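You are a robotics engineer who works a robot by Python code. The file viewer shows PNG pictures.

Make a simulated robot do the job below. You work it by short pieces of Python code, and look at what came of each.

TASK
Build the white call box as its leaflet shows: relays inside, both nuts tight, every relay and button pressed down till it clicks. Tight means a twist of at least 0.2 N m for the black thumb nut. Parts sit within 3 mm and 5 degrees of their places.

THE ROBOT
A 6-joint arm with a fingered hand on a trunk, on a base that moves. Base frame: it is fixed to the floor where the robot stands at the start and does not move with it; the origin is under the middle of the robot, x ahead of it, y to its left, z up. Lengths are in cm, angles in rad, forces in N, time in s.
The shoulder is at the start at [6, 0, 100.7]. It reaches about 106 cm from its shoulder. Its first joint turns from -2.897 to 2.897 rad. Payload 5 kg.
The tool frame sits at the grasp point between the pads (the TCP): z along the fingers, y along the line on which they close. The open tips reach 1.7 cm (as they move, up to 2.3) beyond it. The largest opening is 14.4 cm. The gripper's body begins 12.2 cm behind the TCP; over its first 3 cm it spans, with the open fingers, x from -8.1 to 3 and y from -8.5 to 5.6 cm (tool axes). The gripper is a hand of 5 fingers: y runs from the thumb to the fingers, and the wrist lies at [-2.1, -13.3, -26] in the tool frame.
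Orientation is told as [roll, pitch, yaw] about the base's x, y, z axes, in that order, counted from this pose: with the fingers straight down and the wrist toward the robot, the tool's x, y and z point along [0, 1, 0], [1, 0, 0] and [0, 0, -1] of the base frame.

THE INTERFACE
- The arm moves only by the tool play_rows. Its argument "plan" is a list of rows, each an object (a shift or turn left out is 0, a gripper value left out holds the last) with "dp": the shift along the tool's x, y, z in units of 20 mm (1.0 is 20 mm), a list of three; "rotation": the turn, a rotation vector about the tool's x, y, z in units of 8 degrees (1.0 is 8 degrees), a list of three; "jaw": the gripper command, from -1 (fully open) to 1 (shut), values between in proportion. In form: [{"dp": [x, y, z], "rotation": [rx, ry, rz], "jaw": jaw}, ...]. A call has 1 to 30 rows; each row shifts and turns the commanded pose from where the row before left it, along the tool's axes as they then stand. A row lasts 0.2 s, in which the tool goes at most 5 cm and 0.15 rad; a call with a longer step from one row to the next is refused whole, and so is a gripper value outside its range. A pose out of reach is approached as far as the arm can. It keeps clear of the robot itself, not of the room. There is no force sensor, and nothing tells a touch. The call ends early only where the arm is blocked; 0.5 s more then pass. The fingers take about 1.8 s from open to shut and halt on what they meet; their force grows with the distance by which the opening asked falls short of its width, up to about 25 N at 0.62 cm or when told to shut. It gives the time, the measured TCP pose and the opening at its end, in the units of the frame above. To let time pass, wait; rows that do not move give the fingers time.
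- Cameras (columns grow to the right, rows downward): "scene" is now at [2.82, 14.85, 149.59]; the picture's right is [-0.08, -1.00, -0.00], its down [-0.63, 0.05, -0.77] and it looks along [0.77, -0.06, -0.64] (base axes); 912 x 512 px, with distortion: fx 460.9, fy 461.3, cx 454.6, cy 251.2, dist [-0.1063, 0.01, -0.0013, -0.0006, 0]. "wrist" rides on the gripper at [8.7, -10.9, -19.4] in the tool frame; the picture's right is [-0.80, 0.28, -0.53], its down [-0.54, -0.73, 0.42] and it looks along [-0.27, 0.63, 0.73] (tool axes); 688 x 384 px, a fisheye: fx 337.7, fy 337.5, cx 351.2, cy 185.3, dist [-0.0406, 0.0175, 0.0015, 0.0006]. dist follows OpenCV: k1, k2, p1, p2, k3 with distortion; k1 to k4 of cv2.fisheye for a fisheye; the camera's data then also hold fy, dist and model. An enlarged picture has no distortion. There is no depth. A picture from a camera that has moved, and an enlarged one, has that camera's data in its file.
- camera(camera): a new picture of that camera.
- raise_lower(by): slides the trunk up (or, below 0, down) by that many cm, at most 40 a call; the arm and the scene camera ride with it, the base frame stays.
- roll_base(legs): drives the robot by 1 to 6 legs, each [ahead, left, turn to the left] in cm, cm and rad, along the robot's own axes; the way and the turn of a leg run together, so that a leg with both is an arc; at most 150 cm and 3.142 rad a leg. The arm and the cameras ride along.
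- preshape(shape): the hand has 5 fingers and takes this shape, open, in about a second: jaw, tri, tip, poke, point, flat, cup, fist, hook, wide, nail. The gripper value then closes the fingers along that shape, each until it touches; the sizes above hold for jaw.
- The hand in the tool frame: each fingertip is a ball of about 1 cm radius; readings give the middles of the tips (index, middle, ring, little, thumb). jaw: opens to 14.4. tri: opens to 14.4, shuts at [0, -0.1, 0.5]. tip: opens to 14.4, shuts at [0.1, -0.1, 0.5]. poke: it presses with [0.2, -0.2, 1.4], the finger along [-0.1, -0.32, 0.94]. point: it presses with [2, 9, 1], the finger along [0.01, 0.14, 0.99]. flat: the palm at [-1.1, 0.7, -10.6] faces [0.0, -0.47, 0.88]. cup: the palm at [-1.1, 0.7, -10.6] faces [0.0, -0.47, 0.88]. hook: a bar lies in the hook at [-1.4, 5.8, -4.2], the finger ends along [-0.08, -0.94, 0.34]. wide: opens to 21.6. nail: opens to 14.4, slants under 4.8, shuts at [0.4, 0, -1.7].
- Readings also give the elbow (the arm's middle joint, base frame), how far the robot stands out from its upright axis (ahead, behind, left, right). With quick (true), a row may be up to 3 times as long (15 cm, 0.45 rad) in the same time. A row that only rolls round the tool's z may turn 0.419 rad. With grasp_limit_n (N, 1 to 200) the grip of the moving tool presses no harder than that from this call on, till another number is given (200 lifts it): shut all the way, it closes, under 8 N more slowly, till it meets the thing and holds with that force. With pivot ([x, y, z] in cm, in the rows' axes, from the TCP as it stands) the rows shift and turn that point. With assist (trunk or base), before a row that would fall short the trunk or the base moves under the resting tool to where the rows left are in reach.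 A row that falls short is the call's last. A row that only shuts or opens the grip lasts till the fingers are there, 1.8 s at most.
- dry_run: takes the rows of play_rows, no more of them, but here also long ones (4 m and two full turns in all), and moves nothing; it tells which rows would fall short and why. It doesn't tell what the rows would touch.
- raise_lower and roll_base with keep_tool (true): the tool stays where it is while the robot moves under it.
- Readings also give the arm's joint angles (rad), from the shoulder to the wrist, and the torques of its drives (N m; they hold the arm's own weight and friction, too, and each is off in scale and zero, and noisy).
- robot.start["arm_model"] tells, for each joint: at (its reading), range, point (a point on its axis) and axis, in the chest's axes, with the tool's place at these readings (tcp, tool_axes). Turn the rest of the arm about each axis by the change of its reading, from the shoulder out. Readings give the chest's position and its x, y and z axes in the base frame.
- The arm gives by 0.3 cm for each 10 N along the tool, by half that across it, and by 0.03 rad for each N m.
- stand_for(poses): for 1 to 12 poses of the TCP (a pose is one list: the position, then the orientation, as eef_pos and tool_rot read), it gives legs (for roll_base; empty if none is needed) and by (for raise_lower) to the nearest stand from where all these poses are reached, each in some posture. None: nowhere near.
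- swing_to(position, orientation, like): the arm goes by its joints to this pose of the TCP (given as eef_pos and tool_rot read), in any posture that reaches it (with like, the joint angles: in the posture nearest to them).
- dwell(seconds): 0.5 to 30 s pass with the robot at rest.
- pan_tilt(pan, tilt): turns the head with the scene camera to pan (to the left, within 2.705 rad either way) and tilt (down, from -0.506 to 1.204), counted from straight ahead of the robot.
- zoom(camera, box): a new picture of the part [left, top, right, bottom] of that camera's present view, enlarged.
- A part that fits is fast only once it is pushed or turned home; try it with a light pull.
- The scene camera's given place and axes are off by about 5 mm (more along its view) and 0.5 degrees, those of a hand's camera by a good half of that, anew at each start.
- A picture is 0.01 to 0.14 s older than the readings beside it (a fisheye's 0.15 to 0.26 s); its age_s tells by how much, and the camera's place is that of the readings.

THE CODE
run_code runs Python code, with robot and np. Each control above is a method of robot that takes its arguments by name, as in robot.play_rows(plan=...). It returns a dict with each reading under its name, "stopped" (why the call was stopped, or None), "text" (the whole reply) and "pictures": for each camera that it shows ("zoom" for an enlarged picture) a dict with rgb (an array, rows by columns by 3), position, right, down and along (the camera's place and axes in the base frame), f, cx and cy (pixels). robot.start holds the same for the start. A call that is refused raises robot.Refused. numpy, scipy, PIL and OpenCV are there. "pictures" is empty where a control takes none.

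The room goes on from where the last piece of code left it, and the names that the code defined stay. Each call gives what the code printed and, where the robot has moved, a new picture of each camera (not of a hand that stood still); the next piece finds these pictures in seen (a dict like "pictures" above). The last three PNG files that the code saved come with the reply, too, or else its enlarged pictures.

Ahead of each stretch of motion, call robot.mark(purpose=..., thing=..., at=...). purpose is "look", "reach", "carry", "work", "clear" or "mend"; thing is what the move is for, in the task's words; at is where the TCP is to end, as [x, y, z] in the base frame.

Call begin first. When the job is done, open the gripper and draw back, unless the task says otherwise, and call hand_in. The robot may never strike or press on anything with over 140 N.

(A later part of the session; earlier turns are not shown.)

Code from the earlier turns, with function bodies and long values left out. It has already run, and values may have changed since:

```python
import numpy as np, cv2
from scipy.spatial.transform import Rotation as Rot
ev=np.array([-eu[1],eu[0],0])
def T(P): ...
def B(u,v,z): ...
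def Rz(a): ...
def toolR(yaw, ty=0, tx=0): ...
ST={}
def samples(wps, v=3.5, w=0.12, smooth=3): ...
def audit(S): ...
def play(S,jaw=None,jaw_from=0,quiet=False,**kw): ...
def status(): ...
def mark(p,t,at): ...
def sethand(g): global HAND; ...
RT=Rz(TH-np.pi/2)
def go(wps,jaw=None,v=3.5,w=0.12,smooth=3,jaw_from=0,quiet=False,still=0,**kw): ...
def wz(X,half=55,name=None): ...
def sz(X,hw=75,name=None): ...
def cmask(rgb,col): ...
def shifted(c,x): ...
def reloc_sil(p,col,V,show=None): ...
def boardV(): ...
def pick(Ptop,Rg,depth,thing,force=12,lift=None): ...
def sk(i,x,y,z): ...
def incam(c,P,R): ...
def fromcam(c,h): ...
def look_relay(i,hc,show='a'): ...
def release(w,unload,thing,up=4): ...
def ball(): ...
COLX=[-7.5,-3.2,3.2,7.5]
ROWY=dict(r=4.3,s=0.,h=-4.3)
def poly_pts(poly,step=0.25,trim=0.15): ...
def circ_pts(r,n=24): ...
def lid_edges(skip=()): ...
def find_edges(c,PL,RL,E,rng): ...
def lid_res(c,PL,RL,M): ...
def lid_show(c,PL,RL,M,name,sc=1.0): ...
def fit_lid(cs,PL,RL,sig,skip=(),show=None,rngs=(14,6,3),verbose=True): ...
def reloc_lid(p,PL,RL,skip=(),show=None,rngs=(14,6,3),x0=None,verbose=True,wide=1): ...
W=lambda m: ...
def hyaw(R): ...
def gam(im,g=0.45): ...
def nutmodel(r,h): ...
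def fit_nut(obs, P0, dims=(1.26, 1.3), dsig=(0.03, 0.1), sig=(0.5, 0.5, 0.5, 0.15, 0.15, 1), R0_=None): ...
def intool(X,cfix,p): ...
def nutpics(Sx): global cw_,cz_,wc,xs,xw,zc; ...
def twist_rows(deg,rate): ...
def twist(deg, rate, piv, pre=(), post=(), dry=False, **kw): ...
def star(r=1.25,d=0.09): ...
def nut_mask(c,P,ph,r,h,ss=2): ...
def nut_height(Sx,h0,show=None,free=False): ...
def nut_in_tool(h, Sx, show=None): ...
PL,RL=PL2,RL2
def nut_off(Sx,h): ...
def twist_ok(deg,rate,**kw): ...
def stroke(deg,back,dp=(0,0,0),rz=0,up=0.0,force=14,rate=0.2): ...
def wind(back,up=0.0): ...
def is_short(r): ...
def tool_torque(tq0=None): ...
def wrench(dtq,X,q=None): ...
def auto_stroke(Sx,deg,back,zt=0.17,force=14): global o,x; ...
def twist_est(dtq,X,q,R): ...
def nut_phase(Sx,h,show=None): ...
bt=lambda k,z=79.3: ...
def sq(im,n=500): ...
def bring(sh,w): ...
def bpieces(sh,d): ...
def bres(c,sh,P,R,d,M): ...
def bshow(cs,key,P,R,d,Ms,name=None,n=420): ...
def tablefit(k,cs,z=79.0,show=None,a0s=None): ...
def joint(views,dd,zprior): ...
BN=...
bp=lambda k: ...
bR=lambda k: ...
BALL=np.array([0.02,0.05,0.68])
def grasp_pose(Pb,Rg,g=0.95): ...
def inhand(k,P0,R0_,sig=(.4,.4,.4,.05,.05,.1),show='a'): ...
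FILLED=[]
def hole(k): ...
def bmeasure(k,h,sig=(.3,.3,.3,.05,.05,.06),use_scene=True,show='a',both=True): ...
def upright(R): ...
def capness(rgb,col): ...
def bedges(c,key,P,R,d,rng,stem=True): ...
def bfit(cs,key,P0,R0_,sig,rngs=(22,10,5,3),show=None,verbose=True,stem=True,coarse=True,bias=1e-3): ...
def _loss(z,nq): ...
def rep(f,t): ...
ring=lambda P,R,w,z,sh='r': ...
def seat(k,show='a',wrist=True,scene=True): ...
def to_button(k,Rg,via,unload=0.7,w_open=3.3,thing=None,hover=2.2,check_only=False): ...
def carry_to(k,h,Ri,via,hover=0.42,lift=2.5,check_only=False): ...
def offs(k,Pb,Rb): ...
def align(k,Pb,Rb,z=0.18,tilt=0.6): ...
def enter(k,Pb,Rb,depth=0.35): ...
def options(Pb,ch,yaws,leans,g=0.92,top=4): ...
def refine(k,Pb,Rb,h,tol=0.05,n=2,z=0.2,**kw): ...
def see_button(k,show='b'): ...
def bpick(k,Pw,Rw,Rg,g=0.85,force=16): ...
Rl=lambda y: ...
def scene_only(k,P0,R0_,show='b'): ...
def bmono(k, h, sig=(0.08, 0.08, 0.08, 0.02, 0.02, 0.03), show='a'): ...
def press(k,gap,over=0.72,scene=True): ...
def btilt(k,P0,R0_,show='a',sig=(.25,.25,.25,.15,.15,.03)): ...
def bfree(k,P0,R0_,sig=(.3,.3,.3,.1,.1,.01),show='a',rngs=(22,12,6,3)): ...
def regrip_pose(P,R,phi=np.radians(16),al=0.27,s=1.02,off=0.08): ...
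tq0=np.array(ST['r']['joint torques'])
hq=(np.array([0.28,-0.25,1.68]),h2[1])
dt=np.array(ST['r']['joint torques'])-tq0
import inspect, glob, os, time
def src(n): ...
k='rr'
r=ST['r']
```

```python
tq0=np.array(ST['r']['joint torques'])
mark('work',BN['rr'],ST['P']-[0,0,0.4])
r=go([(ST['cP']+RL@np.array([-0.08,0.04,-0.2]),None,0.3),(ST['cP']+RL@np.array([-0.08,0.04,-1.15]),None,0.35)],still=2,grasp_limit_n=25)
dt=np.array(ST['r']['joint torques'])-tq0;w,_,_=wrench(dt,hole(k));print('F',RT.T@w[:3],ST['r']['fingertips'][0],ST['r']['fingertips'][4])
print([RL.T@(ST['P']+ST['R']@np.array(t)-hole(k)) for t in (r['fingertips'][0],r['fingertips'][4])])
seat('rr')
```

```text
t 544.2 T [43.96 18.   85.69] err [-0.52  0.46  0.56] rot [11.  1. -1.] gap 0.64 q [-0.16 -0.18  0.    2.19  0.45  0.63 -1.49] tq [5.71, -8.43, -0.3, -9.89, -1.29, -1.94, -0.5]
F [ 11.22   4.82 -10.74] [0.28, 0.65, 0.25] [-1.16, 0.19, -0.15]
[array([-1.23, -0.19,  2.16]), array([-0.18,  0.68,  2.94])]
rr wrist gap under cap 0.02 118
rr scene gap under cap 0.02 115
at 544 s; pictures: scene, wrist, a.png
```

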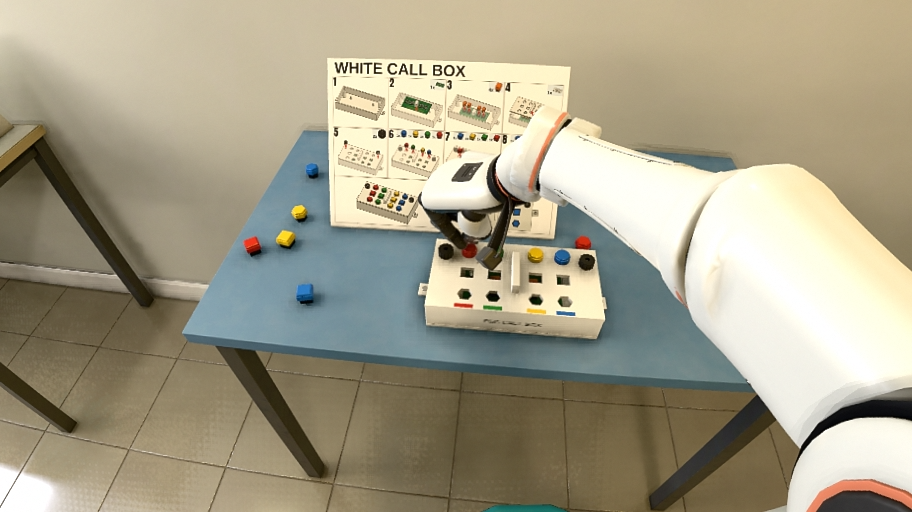

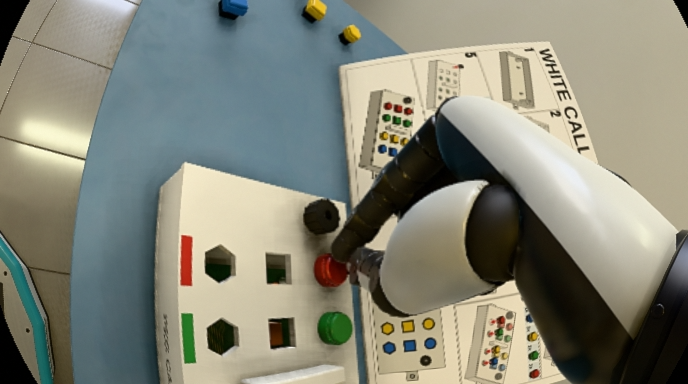

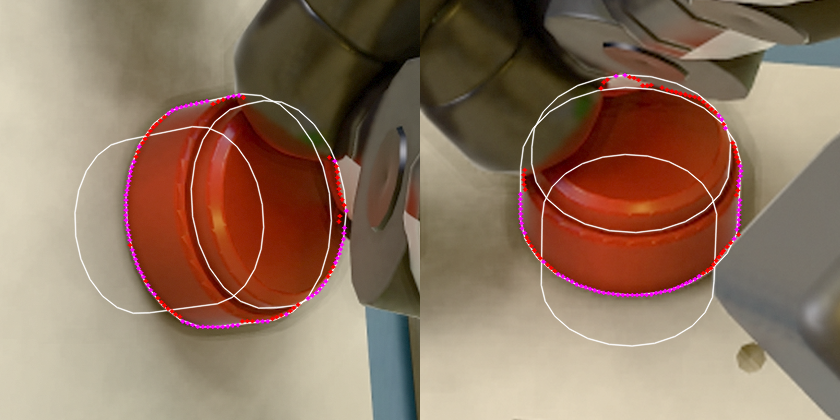

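```python
FILLED.append(('r',0))
hd=ST['hd'];ch=ST['chest'];sethand(4.0)
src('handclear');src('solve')
for k_,ys_ in (('bs',[15,105]),('rs',[37,127,-53]),('ys',[-10,80]),('gs',[45,135,-45])):
    print(k_,'pick');options(bp(k_),ch,ys_,[0,-0.15,-0.3,-0.45,-0.6],top=6)
for k_,ys_ in (('bs',[90]),('rs',[90]),('ys',[0]),('gs',[0])):
    print(k_,'insert');options(hole(k_),ch,ys_,[0,-0.15,-0.3,-0.45,-0.6],top=6)
```

```text
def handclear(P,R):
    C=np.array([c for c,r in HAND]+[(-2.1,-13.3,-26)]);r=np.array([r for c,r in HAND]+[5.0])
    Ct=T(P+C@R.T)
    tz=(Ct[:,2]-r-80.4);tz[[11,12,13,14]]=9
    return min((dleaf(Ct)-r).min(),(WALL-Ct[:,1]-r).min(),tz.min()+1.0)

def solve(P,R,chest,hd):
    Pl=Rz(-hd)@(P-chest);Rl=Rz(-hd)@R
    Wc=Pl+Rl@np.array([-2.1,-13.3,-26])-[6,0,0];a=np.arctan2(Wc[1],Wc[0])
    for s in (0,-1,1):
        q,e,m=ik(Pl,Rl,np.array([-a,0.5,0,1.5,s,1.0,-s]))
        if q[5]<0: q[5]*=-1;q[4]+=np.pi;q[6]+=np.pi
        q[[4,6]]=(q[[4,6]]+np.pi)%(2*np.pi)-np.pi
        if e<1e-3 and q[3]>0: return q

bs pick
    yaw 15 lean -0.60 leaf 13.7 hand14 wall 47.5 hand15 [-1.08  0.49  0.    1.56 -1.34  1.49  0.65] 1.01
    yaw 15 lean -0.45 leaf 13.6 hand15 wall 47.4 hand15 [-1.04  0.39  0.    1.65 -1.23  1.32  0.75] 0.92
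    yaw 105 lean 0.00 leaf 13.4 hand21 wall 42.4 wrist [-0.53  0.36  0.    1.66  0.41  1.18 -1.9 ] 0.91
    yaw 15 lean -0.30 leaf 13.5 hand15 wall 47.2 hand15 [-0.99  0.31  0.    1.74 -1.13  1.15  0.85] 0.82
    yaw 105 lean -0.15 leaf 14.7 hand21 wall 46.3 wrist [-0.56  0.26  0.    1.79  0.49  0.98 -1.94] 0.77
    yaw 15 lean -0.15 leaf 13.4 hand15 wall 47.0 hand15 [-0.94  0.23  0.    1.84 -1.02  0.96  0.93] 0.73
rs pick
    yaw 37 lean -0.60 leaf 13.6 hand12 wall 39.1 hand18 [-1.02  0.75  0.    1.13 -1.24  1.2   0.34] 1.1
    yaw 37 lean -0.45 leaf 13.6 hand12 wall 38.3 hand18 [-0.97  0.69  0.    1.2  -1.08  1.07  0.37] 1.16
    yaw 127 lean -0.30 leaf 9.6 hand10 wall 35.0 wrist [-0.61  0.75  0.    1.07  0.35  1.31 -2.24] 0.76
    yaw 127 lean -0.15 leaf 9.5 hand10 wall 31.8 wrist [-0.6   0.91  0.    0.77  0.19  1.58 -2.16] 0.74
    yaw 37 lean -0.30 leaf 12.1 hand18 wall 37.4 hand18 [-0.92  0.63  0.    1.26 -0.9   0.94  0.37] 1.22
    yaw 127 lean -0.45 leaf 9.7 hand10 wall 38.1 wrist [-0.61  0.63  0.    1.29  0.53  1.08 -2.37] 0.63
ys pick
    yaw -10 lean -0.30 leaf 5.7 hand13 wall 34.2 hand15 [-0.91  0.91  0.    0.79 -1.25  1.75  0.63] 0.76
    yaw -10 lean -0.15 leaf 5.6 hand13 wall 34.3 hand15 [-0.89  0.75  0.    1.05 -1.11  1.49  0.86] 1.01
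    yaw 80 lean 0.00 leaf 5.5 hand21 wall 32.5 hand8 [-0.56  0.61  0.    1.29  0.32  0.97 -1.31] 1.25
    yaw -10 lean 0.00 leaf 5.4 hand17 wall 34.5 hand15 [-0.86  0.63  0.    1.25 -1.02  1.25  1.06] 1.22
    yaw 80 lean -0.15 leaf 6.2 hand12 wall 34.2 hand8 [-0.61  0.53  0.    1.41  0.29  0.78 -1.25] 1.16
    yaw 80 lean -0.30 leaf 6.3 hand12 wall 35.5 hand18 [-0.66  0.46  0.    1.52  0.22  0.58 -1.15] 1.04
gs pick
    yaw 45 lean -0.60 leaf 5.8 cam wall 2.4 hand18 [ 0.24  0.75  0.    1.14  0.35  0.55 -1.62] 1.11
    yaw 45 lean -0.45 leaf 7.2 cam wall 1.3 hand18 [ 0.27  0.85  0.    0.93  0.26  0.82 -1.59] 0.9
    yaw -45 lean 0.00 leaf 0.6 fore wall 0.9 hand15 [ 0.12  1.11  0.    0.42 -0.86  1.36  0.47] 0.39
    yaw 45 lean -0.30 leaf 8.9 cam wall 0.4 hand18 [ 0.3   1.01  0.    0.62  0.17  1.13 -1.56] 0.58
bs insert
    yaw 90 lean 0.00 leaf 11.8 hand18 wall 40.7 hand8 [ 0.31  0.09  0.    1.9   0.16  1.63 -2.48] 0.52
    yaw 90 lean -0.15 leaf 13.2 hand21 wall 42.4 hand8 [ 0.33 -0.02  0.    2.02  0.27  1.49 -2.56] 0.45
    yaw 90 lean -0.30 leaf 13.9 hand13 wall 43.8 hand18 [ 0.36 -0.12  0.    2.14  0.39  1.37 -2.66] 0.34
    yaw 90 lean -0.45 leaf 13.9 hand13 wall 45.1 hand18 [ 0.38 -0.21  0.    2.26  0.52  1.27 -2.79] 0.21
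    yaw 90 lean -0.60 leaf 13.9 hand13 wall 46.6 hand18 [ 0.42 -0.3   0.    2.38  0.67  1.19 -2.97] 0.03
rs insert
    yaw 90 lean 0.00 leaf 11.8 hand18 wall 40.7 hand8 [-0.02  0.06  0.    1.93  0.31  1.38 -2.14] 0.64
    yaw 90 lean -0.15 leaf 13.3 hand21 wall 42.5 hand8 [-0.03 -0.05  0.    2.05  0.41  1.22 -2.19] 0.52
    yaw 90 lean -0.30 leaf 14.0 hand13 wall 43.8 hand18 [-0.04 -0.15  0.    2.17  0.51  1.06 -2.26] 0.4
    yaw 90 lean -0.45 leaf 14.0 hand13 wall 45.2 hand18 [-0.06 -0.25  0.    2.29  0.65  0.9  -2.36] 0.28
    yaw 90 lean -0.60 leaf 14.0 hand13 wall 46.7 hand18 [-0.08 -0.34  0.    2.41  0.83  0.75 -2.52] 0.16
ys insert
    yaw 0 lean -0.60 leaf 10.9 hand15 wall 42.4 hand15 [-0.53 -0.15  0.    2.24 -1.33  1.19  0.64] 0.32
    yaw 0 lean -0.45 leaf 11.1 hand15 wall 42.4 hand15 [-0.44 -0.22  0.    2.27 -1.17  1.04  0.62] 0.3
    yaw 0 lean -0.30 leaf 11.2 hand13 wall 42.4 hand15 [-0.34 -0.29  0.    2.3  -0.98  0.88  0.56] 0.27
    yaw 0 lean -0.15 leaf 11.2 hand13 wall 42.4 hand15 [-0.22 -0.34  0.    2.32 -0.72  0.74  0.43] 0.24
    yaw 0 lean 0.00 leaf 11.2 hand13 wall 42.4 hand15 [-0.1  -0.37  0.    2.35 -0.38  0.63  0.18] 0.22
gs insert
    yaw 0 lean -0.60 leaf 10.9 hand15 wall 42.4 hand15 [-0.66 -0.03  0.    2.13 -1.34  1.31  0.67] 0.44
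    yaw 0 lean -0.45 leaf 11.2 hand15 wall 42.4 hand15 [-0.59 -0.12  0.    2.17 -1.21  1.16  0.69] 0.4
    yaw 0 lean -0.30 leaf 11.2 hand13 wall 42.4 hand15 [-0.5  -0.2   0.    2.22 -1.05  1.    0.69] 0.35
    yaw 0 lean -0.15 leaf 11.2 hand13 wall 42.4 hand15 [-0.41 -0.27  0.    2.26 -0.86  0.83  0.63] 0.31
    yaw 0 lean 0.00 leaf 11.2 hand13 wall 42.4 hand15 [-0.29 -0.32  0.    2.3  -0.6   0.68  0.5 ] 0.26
at 544 s; pictures: none, as the robot has not moved
```

```python
k='bs';Rg=toolR(np.radians(105),0)
to_button(k,Rg,[(B(36,13.5,89.3),toolR(np.radians(85),-0.12),3.5),(B(23,10.5,87.0),Rg,3.5)],unload=1.1,w_open=1.6,thing=BN['rr'])
print(ST['r']['fingertips'])
Pw,Rw=see_button(k)
```

```text
{'e': np.float64(0.0), 'm': np.float64(0.41), 'q5': np.float64(0.67), 'leaf': (np.float64(9.7), 'hand13'), 'wall': (np.float64(38.5), 'hand18'), 'n': 15}
t 548.8 T [18.59 10.23 82.77] err [ 0.09  0.09 -0.11] rot [-1.  1. -3.] gap 3.8 q [-0.53  0.33  0.    1.63  0.37  1.22 -1.86] tq [0.44, -24.67, -0.25, -13.55, 2.12, 0.68, -0.07]
[]
[[0.01, 2.92, 0.66], [-1.16, -0.56, -6.54], [-3.61, -0.97, -7.87], [-5.1, -1.21, -8.79], [-0.06, -3.14, 0.43]]
bs at [18.81 10.06 79.25] ang [ 0.    0.   14.69] [(83, 96, 0.23)] sd [0.   0.02 0.04] [0.  0.  0.2] bias [0.]
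   yaw 14.691390244869066 vs 15.0
at 549 s; pictures: scene, wrist, b.png
```

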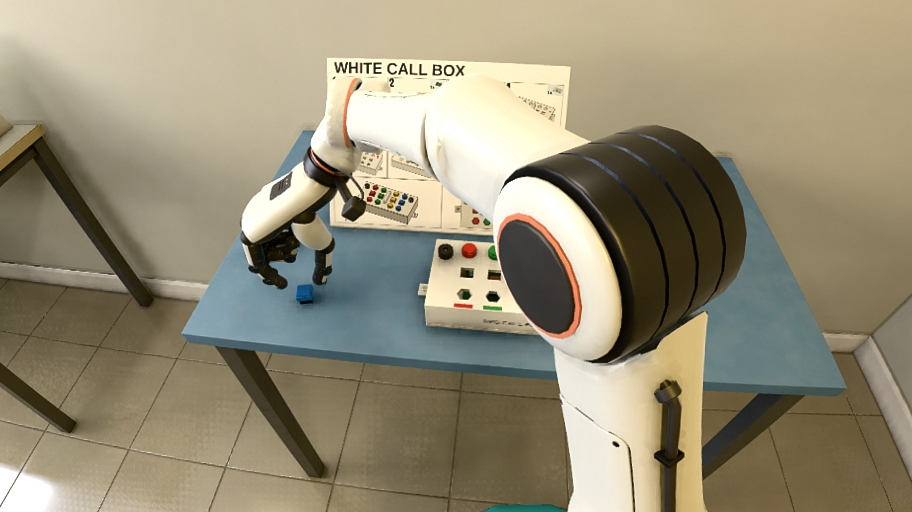

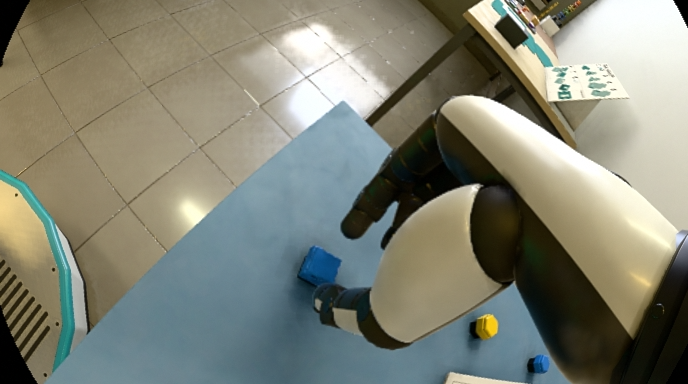

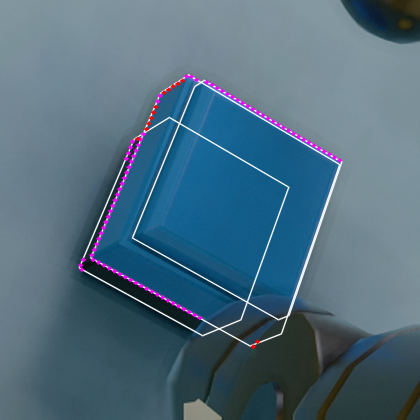

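```python
Rg=toolR(np.radians(104.7),0)
bpick(k,Pw,Rw,Rg,g=0.85,force=16)
hb_=inhand(k,Pw,Rw)
print(Rot.from_matrix(hb_[1]@np.linalg.inv(ST['R'].T@Rw)).as_rotvec()*57.3, ST['r']['fingertips'][0],ST['r']['fingertips'][4])
```

```text
before closing, off by [ 0.11 -0.25  0.18] z -0.18
grip gap 2.1 tips [0.23, 1.7, 0.44] [0.02, -2.38, 0.45] None
t 551.9 T [18.67 10.01 80.85] err [-0.14  0.11  0.1 ] rot [-1.  1.  2.] gap 2.1 q [-0.53  0.34  0.    1.67  0.41  1.18 -1.89] tq [0.07, -24.05, -0.28, -13.57, 1.98, 0.85, -0.04]
bs at [19.11  9.98 79.21] ang [ 1.85  1.46 15.48] [(62, 80, 0.17)] sd [0.01 0.03 0.05] [0.5 0.8 0.3] bias [0.]
in tool [ 0.14 -0.41  1.64]
[-1.2  -2.01 -0.79] [0.23, 1.7, 0.44] [0.02, -2.38, 0.45]
at 552 s; pictures: scene, wrist, a.png
```

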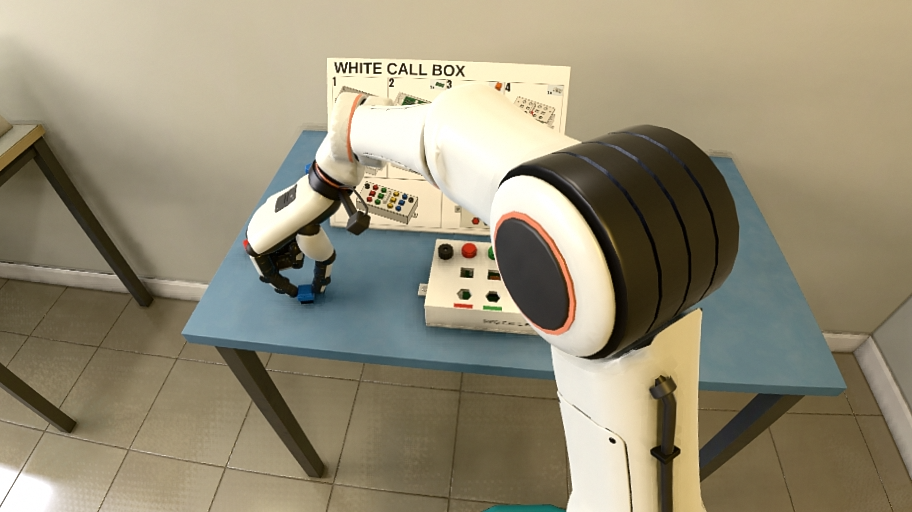

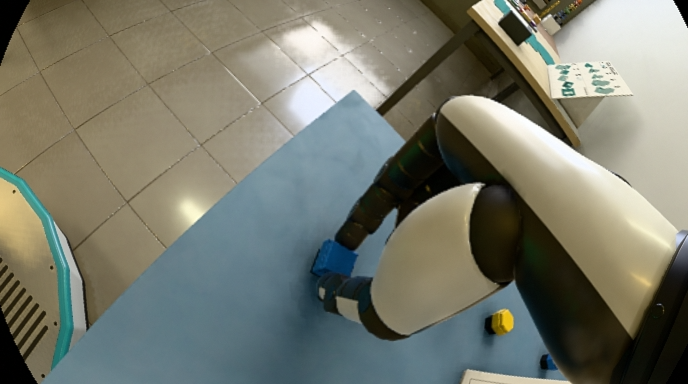

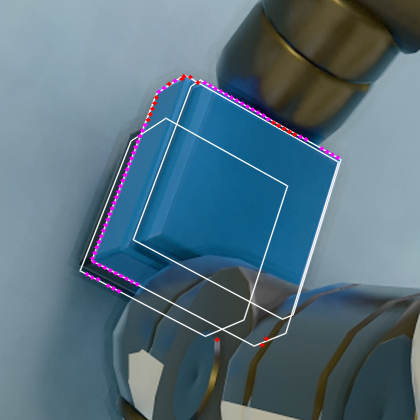

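```python
def hand_for(k,h,yaw,tilt=0.5):
    R=Rz(np.radians(yaw-hyaw(ST['cR'])))@ST['cR'];Rb=R@h[1]
    Q=Rot.from_rotvec(tilt*np.cross(Rb[:,2],RL[:,2])).as_matrix();R=Q@R;Rb=R@h[1]
    per=90 if k[1]=='s' else 60;a=Rot.from_matrix(RL.T@Rb).as_euler('xyz',degrees=True)[2];a=(a+per/2)%per-per/2
    R=Rz(-np.radians(a))@R;print('hand yaw',round(hyaw(R),1),'corr',round(-a,1));return R
Ri=hand_for(k,hb_,90,tilt=0.3)
tq0=carry_to(k,hb_,Ri,[(B(30,11.5,88.6),toolR(np.radians(100),0),3.2),(B(55.5,13.6,88.8),Ri,3.5)],hover=0.5)
go([(ST['cP'],None)],quiet=True,smooth=1)
Pb,Rb,h=bmeasure(k,hb_)
print(h[0],hb_[0],ST['gap'])
```

```text
hand yaw 89.6 corr -0.4
{'e': np.float64(0.0), 'm': np.float64(0.56), 'q5': np.float64(1.18), 'leaf': (np.float64(12.4), 'hand18'), 'wall': (np.float64(40.4), 'hand8'), 'n': 19}
t 556.3 T [58.98 14.16 86.48] err [-0.15  0.07  0.03] rot [ 3.  3. -3.] gap 2.1 q [ 0.3   0.07  0.    1.88  0.14  1.66 -2.44] tq [0.13, -17.84, -0.15, -12.45, 2.09, 1.72, -0.05]
[]
reloc_lid wrist [-0.01 -0.13  0.07] [-1.9 -2.9 -0.7] inl 263 / 276 med 0.17
bs at [59.07 14.03 84.81] ang [-0.4   4.61  0.5 ] [(102, 126, 0.21)] sd [0.01 0.02 0.03] [0.4 0.2 0.2] bias [0.]
   wrist stem end vs hole [-0.54 -0.08  0.5 ] tilt/yaw [-0.4  4.5  0.2]
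reloc_lid scene [-0.04  0.03 -0.01] [0.6 0.1 0.5] inl 244 / 289 med 0.19
bs at [59.07 14.05 84.75] ang [-0.49  4.49  0.49] [(71, 126, 0.84), (98, 131, 0.53)] sd [0.   0.   0.01] [0.3 0.2 0.2] bias [-0.  0.]
   both  stem end vs hole [-0.54 -0.07  0.44] tilt/yaw [-0.5  4.4  0.2]
[-0.01 -0.16  1.69] [ 0.14 -0.41  1.64] 2.1
at 557 s; pictures: scene, wrist, a.png
```

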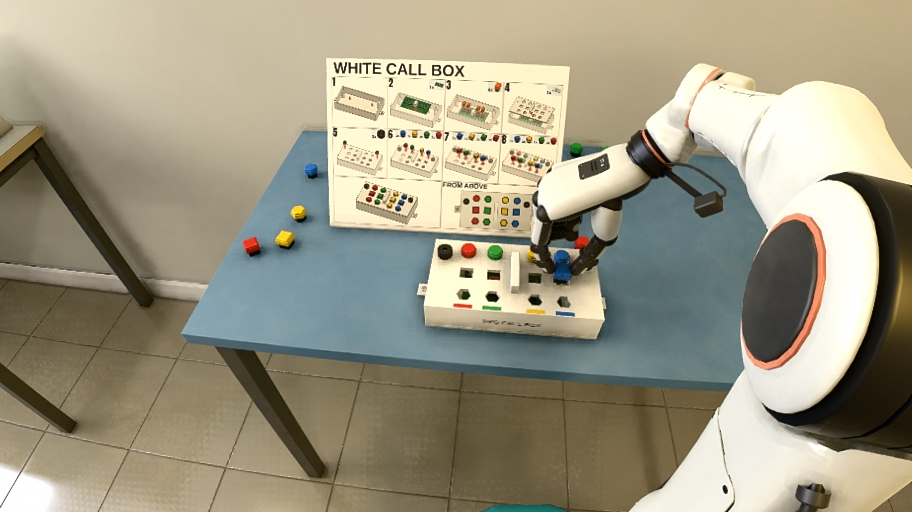

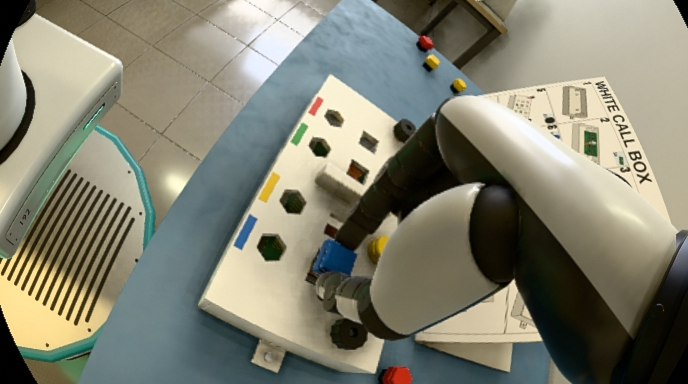

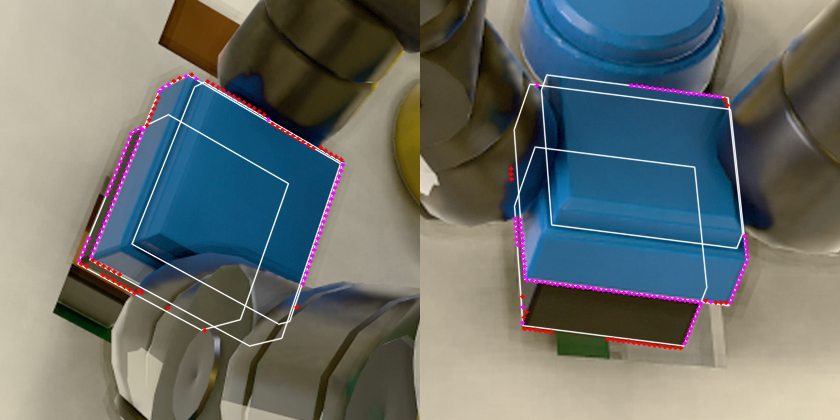

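```python
Pc,Rc=align(k,Pb,Rb,z=0.22,tilt=0.9)
go([(Pc,Rc,0.3)],still=3,smooth=1)
Pb,Rb,h=bmeasure(k,h)
print(h[0],ST['gap'],ST['r']['fingertips'][0],ST['r']['fingertips'][4])
```

```text
t 557.9 T [59.39 14.39 86.22] err [ 0.04  0.09 -0.01] rot [ 2. -3.  0.] gap 2.09 q [ 0.27  0.05  0.    1.88  0.1   1.61 -2.38] tq [0.35, -16.84, -0.31, -12.88, 1.98, 1.56, -0.09]
reloc_lid wrist [ 0.07 -0.2   0.07] [-1.9 -0.1 -3. ] inl 267 / 269 med 0.15
bs at [59.56 14.13 84.6 ] ang [ 0.36 -0.48  0.17] [(86, 107, 0.21)] sd [0.01 0.02 0.03] [0.4 0.2 0.2] bias [0.]
   wrist stem end vs hole [0.04 0.02 0.28] tilt/yaw [ 0.3 -0.6 -0.1]
reloc_lid scene [-0.04  0.03 -0.01] [0.6 0.2 0.5] inl 246 / 287 med 0.19
bs at [59.54 14.15 84.53] ang [0.12 0.32 0.17] [(66, 107, 0.48), (83, 136, 0.54)] sd [0.   0.01 0.01] [0.3 0.3 0.2] bias [-0.  0.]
   both  stem end vs hole [0.01 0.04 0.21] tilt/yaw [ 0.1  0.2 -0.1]
[ 0.23 -0.2   1.77] 2.09 [0.23, 1.7, 0.44] [0.08, -2.29, 0.37]
at 558 s; pictures: scene, wrist, a.png
```

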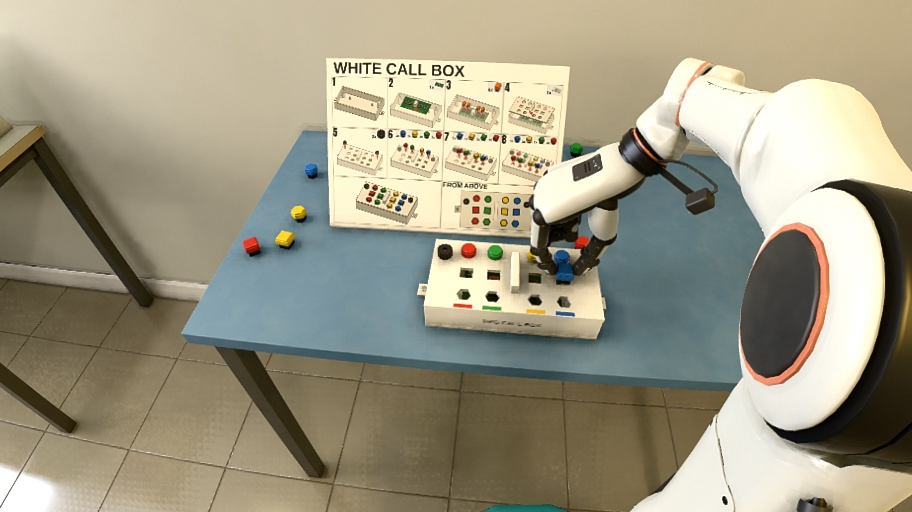

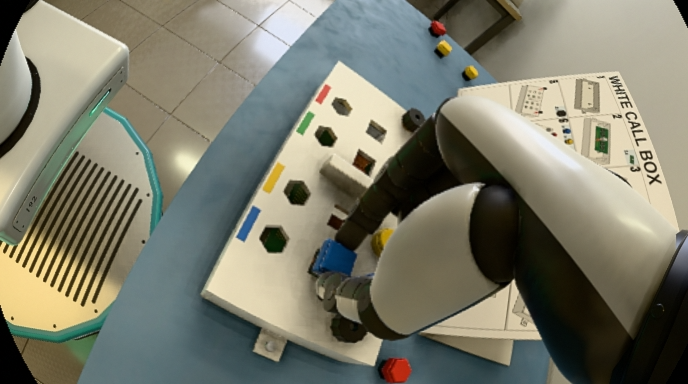

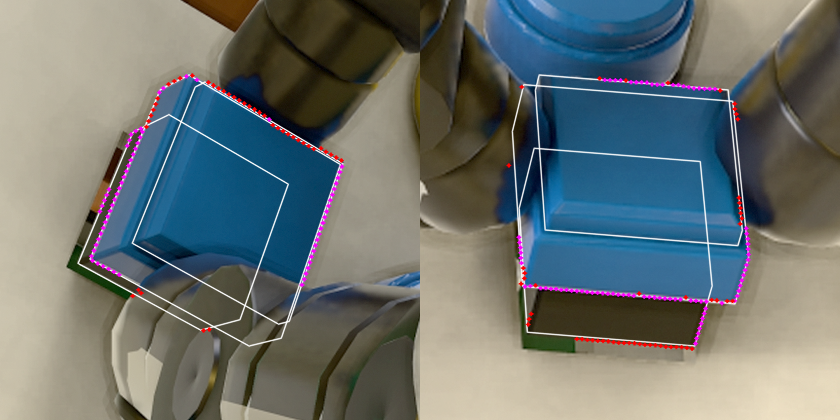

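```python
tq0=np.array(ST['r']['joint torques'])
enter(k,Pb,Rb,depth=0.45)
print(ST['r']['fingertips'][0],ST['r']['fingertips'][4])
Pb2,Rb2,h2=bmeasure(k,h)
```

```text
t 559.2 T [59.41 14.21 85.54] err [-0.07  0.01 -0.03] rot [ 2. -3.  0.] gap 1.84 q [ 0.27  0.05  0.    1.89  0.11  1.59 -2.38] tq [0.12, -17.53, -0.27, -12.42, 1.99, 1.74, -0.03]
dtq [-0.23 -0.69  0.04  0.46  0.01  0.18  0.06] F [-0.94 -3.12  0.27]
[0.11, 1.59, 0.54] [0.09, -1.92, 0.38]
reloc_lid wrist [ 0.15 -0.13  0.14] [-1.8 -0.3 -1.1] inl 259 / 260 med 0.15
bs at [59.37 14.08 83.7 ] ang [-1.5   0.12  1.49] [(70, 91, 0.18)] sd [0.01 0.02 0.03] [0.4 0.7 0.2] bias [0.]
   wrist stem end vs hole [-0.16 -0.06 -0.61] tilt/yaw [-1.5  0.1  1.2]
reloc_lid scene [-0.04  0.03 -0.02] [0.6 0.1 0.6] inl 238 / 279 med 0.2
bs at [59.45 14.08 83.79] ang [ 3.09 -2.91  0.42] [(57, 87, 0.48), (65, 107, 0.89)] sd [0.   0.01 0.01] [0.6 0.4 0.3] bias [0. 0.]
   both  stem end vs hole [-0.02  0.03 -0.52] tilt/yaw [ 3.1 -3.   0.1]
at 559 s; pictures: scene, wrist, a.png
```

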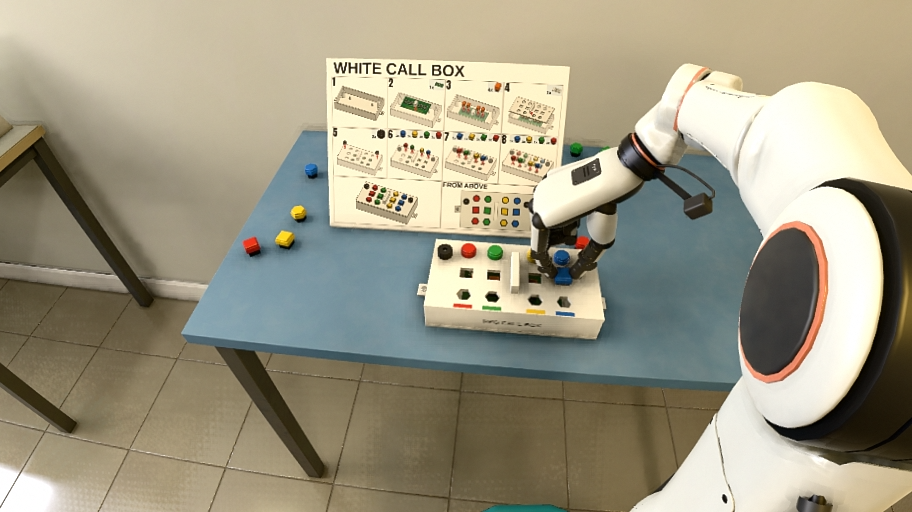

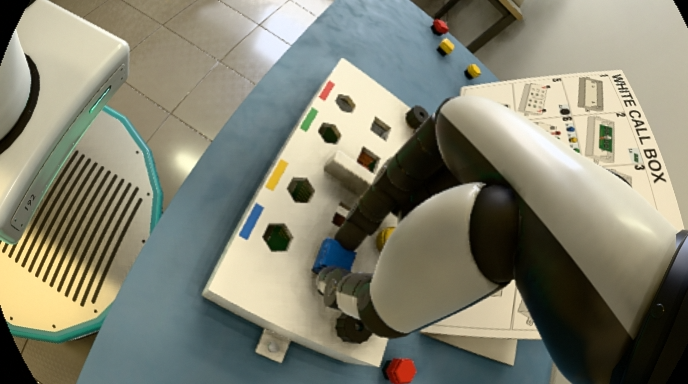

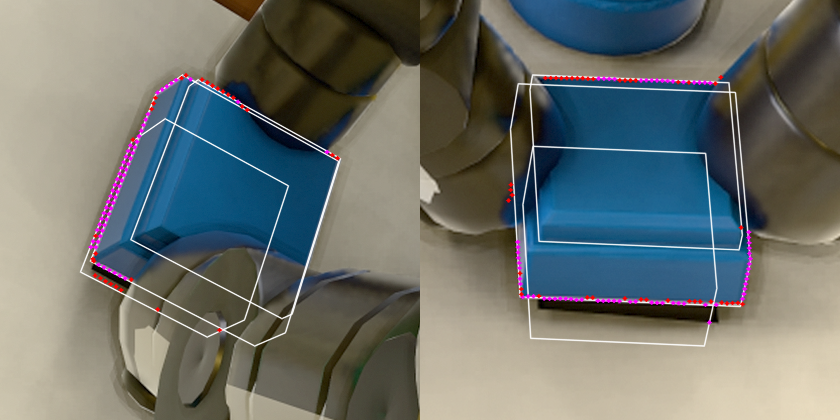

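```python
press(k,0.58,over=0.8)
print(ST['gap'],[RL.T@(ST['P']+ST['R']@np.array(t)-hole(k)) for t in (ST['r']['fingertips'][0],ST['r']['fingertips'][4])])
```

```text
t 561.3 T [59.16 14.53 85.2 ] err [0.13 0.36 1.01] rot [  7. -12.  -2.] gap 1.74 q [ 0.27  0.06  0.    1.9   0.13  1.57 -2.38] tq [0.3, -7.86, -0.34, -2.25, -1.71, 0.55, -0.07]
F [  0.55  -8.62 -21.79] [0.27, 1.41, 0.48] [0.03, -2.03, 0.37]
bs wrist gap under cap 0.02 77
bs scene gap under cap -0.00 109
1.74 [array([-1.74,  0.18,  1.41]), array([1.69, 0.35, 1.78])]
at 561 s; pictures: scene, wrist, a.png
```

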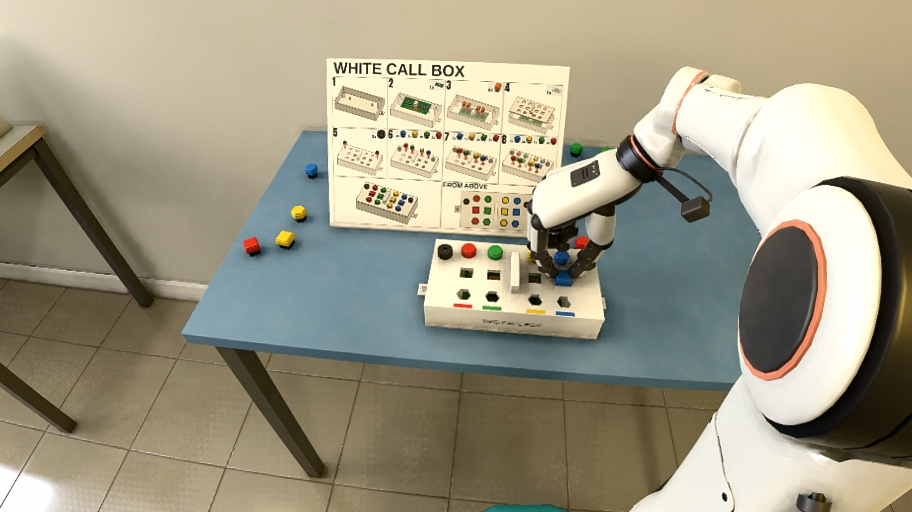

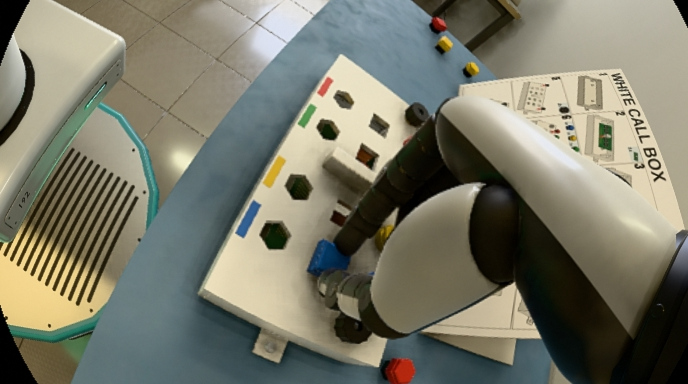

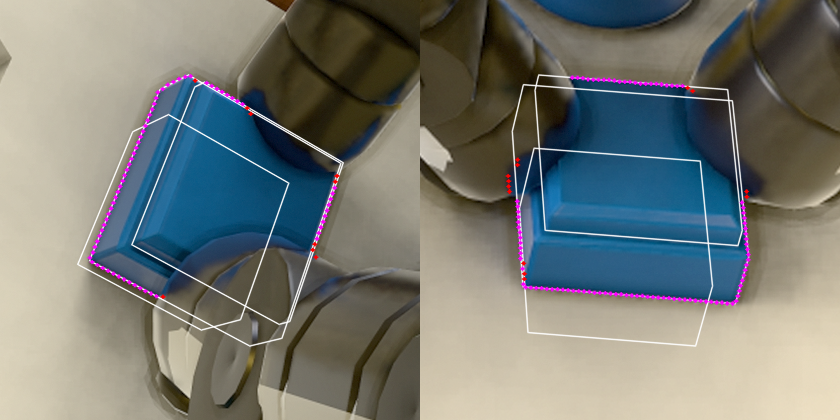

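```python
FILLED.append(('s',3))
sethand(4.0);options(bp('rs'),ch,[37],[0,-0.1,-0.2],top=6)
k='rs';Rg=toolR(np.radians(37.2),-0.05)
to_button(k,Rg,[(B(53,14.3,89.4),toolR(np.radians(86),0),3.0),(B(36,14.5,89.2),toolR(np.radians(68),-0.02),3.8),(B(10,18.5,87.0),Rg,3.8)],unload=1.1,w_open=3.0,thing=BN['bs'])
Pw,Rw=see_button(k)
```

```text
yaw 37 lean -0.20 leaf 11.2 hand18 wall 36.9 hand8 [-0.88  0.6   0.    1.3  -0.76  0.85  0.34] 1.26
    yaw 37 lean -0.10 leaf 10.2 hand18 wall 36.1 hand8 [-0.84  0.57  0.    1.33 -0.61  0.77  0.3 ] 1.23
    yaw 37 lean 0.00 leaf 9.3 hand18 wall 35.4 hand8 [-0.79  0.55  0.    1.37 -0.44  0.7   0.23] 1.2
{'e': np.float64(0.0), 'm': np.float64(0.61), 'q5': np.float64(0.71), 'leaf': (np.float64(9.9), 'hand18'), 'wall': (np.float64(35.8), 'hand8'), 'n': 21}
t 567.7 T [ 5.22 19.57 83.09] err [-0.02  0.04  0.21] rot [ 5.  1. -0.] gap 3.7 q [-0.81  0.54  0.    1.33 -0.52  0.79  0.23] tq [0.51, -30.01, -0.28, -15.21, -0.6, -2.02, -0.09]
[]
rs at [ 5.53 19.4  79.25] ang [ 0.   -0.   37.25] [(127, 130, 0.18)] sd [0.02 0.01 0.03] [0.  0.  0.2] bias [0.]
   yaw 37.252600977215074 vs 37.2
at 568 s; pictures: scene, wrist, b.png
```

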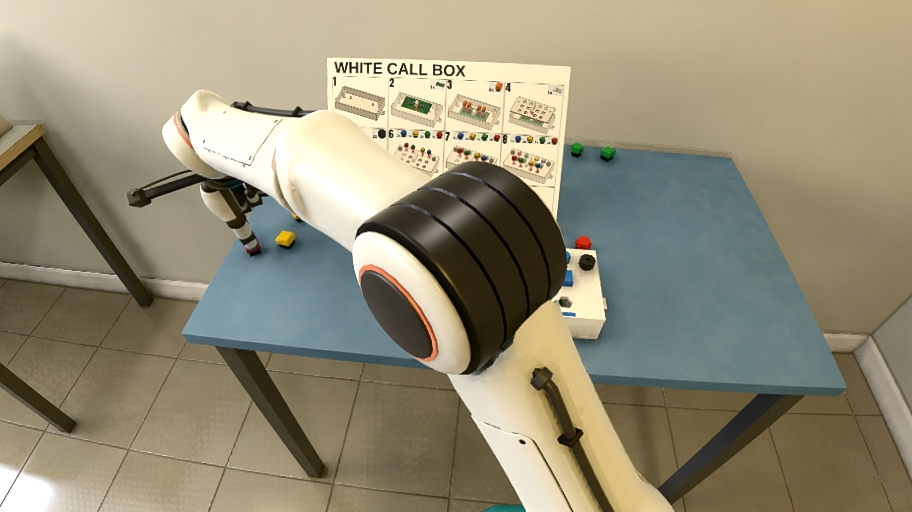

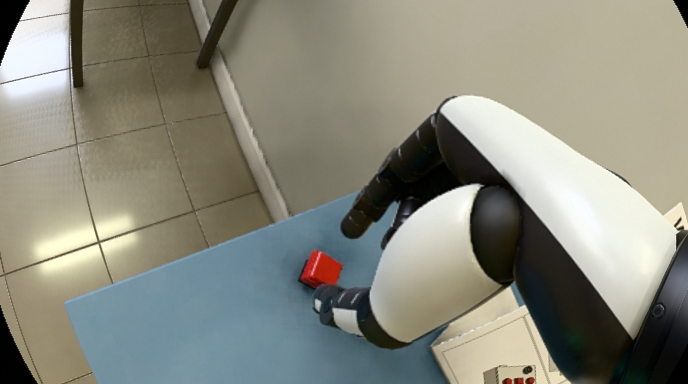

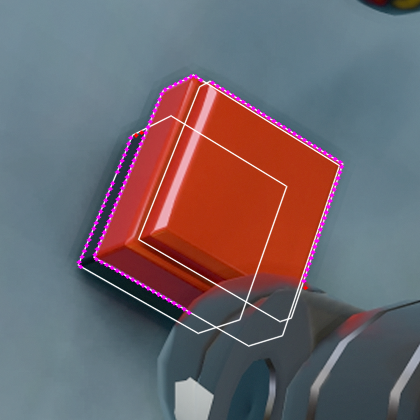

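```python
bpick(k,Pw,Rw,Rg,g=0.85,force=16)
hb_=inhand(k,Pw,Rw)
print(ST['r']['fingertips'][0],ST['r']['fingertips'][4])
```

```text
before closing, off by [0.04 0.18 0.19] z -0.19
grip gap 1.78 tips [0.17, 1.82, 0.57] [0.02, -2.17, 0.41] None
t 570.9 T [ 5.59 19.3  80.68] err [-0.05 -0.06 -0.07] rot [-3. -3.  1.] gap 1.78 q [-0.81  0.55  0.    1.37 -0.53  0.74  0.27] tq [0.34, -29.45, -0.21, -15.12, -0.7, -1.82, -0.06]
rs at [ 5.63 19.07 79.15] ang [ 1.93  0.35 37.81] [(118, 124, 0.15)] sd [0.02 0.01 0.03] [0.7 0.4 0.3] bias [0.]
in tool [ 0.19 -0.21  1.52]
[0.17, 1.82, 0.57] [0.02, -2.17, 0.41]
at 571 s; pictures: scene, wrist, a.png
```

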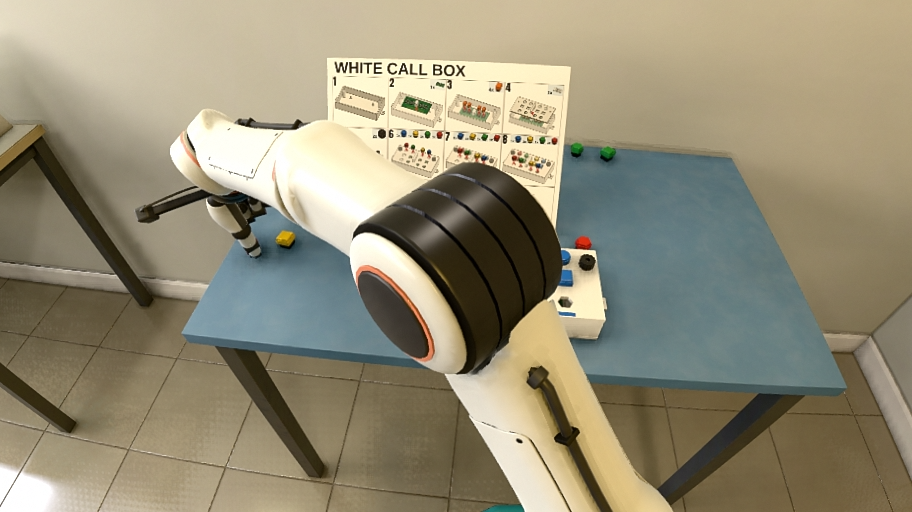

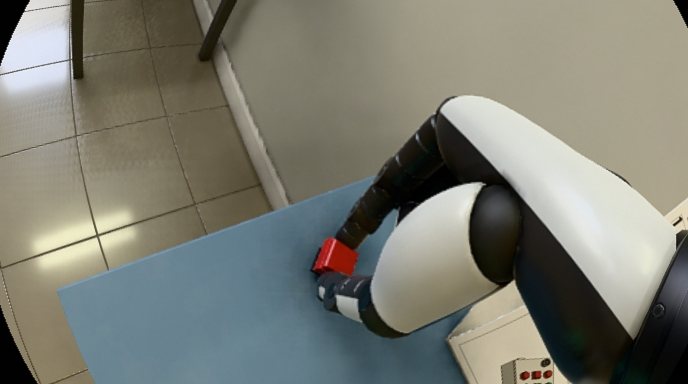

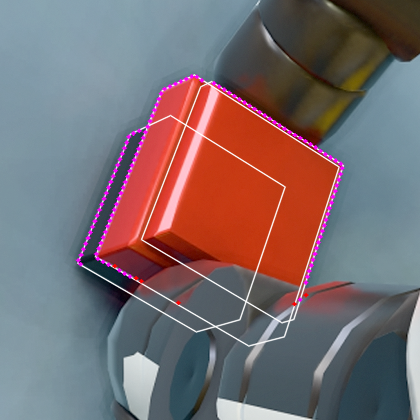

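```python
hb_=(hb_[0]*[1,0,1]+[0,-0.1,0],hb_[1])
Ri=hand_for(k,hb_,90,tilt=0.8)
Pt=hole(k)+[0,0,1.11+0.5]-Ri@hb_[0];P0=ST['cP'];sethand(2.4)
S=samples([(P0+[0,0,2.6],None,1.3),(B(16,17.5,86.8),toolR(np.radians(52),-0.05),3.0),(B(40,14.0,88.8),Ri,3.5),(Pt+[0,0,1.5],Ri,2.5),(Pt,Ri,0.8)]);a=audit(S);print({x:a[x] for x in('e','m','q5','leaf','wall','n')})
assert a['e']<.01 and a['leaf'][0]>1
mark('carry',BN[k],Pt-[0,0,1.6]);r=play(S+[S[-1]]*3);print(is_short(r))
Pb,Rb,h=bmeasure(k,hb_)
print(h[0],hb_[0],ST['gap'],ST['r']['fingertips'][0],ST['r']['fingertips'][4])
```

```text
hand yaw 89.7 corr -0.3
{'e': np.float64(0.0), 'm': np.float64(0.63), 'q5': np.float64(0.7), 'leaf': (np.float64(9.2), 'hand18'), 'wall': (np.float64(36.0), 'hand8'), 'n': 19}
t 575.9 T [44.33 14.1  86.47] err [-0.07  0.03  0.11] rot [-6. -5.  3.] gap 1.79 q [-0.04  0.01  0.    1.93  0.28  1.35 -2.09] tq [0.28, -17.07, -0.3, -13.54, 2.05, 1.04, -0.05]
[]
reloc_lid wrist [ 0.01 -0.07  0.07] [-0.   2.5 -2.8] inl 175 / 201 med 0.19
rs at [44.41 14.06 84.91] ang [ 1.52  1.35 90.14] [(103, 134, 0.22)] sd [0.01 0.02 0.03] [0.3 0.2 0.2] bias [0.]
   wrist stem end vs hole [-0.15  0.02  0.57] tilt/yaw [ 1.7 -0.1 89.9]
reloc_lid scene [-0.04  0.04 -0.01] [0.8 0.  0.7] inl 209 / 256 med 0.18
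rs at [44.4  14.07 84.88] ang [ 1.53  1.12 90.24] [(102, 135, 0.45), (83, 135, 0.91)] sd [0.   0.01 0.01] [0.2 0.2 0.2] bias [0. 0.]
   both  stem end vs hole [-0.16  0.04  0.54] tilt/yaw [ 1.6 -0.2 90. ]
[ 0.16 -0.12  1.61] [ 0.19 -0.1   1.52] 1.79 [0.17, 1.82, 0.57] [0.1, -2.08, 0.44]
at 576 s; pictures: scene, wrist, a.png
```

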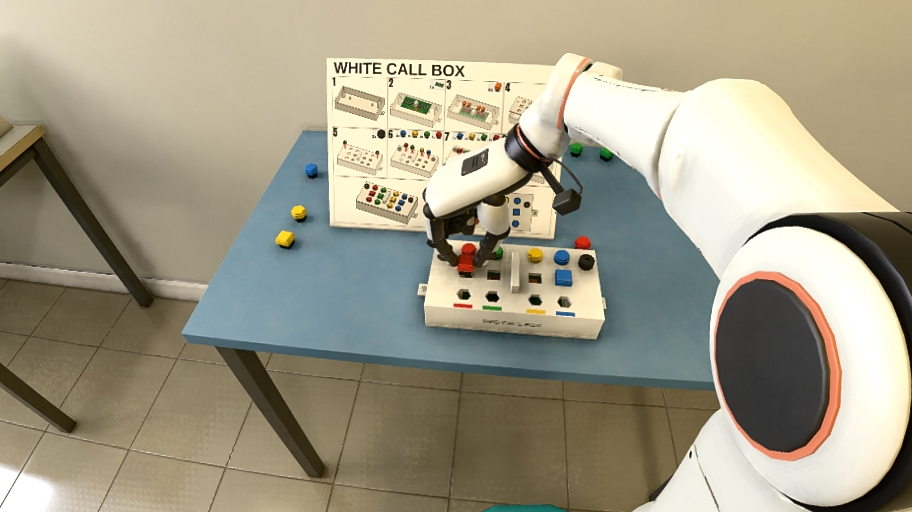

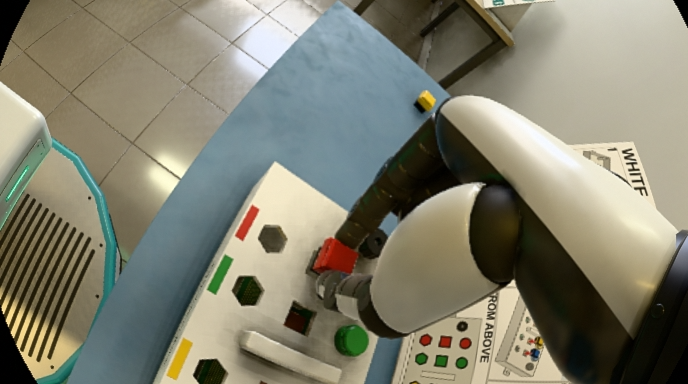

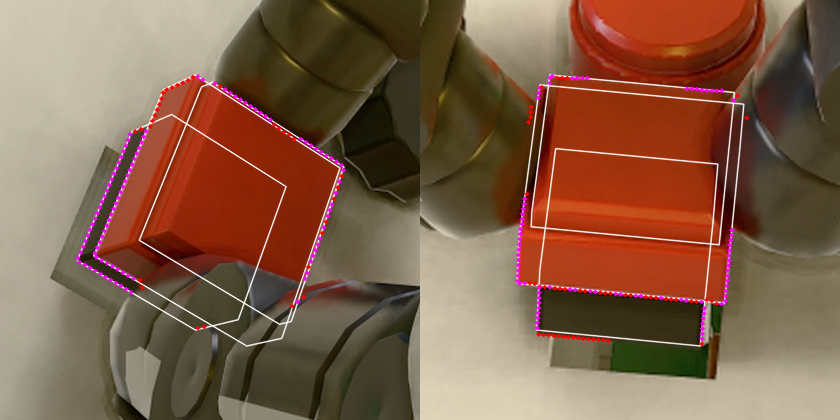

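```python
Pc,Rc=align(k,Pb,Rb,z=0.2,tilt=0.8)
go([(Pc,Rc,0.3)],still=3,smooth=1)
Pb,Rb,h=bmeasure(k,h,show='b')
o=offs(k,Pb,Rb);a=Rot.from_matrix(RL.T@Rb).as_euler('xyz',degrees=True);ya=(a[2]+45)%90-45
if np.hypot(o[0],o[1])<0.1 and abs(ya)<1.2:
    tq0=np.array(ST['r']['joint torques'])
    enter(k,Pb,Rb,depth=0.45)
    print(ST['r']['fingertips'][0],ST['r']['fingertips'][4])
    Pb2,Rb2,h2=bmeasure(k,h)
```

```text
t 577.0 T [44.44 14.07 86.08] err [-0.08  0.03  0.06] rot [ 2. -7.  3.] gap 1.79 q [-0.05  0.01  0.    1.93  0.27  1.34 -2.08] tq [0.19, -17.31, -0.18, -13.34, 2.02, 0.95, -0.08]
reloc_lid wrist [-0.05 -0.01  0.06] [-0.3  0.1 -0.9] inl 164 / 187 med 0.22
rs at [44.51 14.1  84.48] ang [ 0.34  0.63 90.12] [(99, 135, 0.3)] sd [0.01 0.02 0.04] [0.3 0.2 0.2] bias [0.]
   wrist stem end vs hole [-0.03  0.06  0.14] tilt/yaw [ 0.5  0.2 89.8]
reloc_lid scene [-0.05  0.04 -0.  ] [0.7 0.1 0.7] inl 205 / 251 med 0.17
rs at [44.48 14.12 84.42] ang [ 0.2   0.79 90.1 ] [(90, 134, 0.51), (100, 145, 0.45)] sd [0.   0.01 0.01] [0.3 0.2 0.2] bias [ 0. -0.]
   both  stem end vs hole [-0.06  0.08  0.09] tilt/yaw [ 0.5  0.4 89.8]
t 578.5 T [44.48 14.15 85.42] err [ 0.07  0.1  -0.06] rot [ 1. -4.  4.] gap 1.79 q [-0.05  0.02  0.    1.94  0.28  1.33 -2.09] tq [0.62, -16.81, -0.26, -13.79, 2.09, 1.06, -0.08]
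dtq [ 0.43  0.5  -0.08 -0.45  0.07  0.11  0.  ] F [0.7  2.88 0.47]
[0.17, 1.82, 0.57] [0.1, -2.08, 0.44]
reloc_lid wrist [ 0.   -0.22  0.04] [-0.1  5.8 -3.8] inl 158 / 182 med 0.22
rs at [44.26 14.25 83.53] ang [ 7.98 -2.49 90.9 ] [(65, 86, 0.37)] sd [0.04 0.1  0.18] [0.6 0.4 0.3] bias [0.]
   wrist stem end vs hole [-0.33  0.34 -0.79] tilt/yaw [ 3.4 -6.7 90.6]
reloc_lid scene [-0.04  0.03 -0.01] [0.6 0.  0.8] inl 201 / 244 med 0.19
rs at [44.46 14.05 83.91] ang [ 0.98  0.34 90.32] [(69, 104, 0.44), (72, 99, 0.32)] sd [0.01 0.01 0.01] [0.4 0.4 0.3] bias [0. 0.]
   both  stem end vs hole [-0.08  0.02 -0.43] tilt/yaw [ 0.7 -0.4 90. ]
at 579 s; pictures: scene, wrist, b.png, a.png
```

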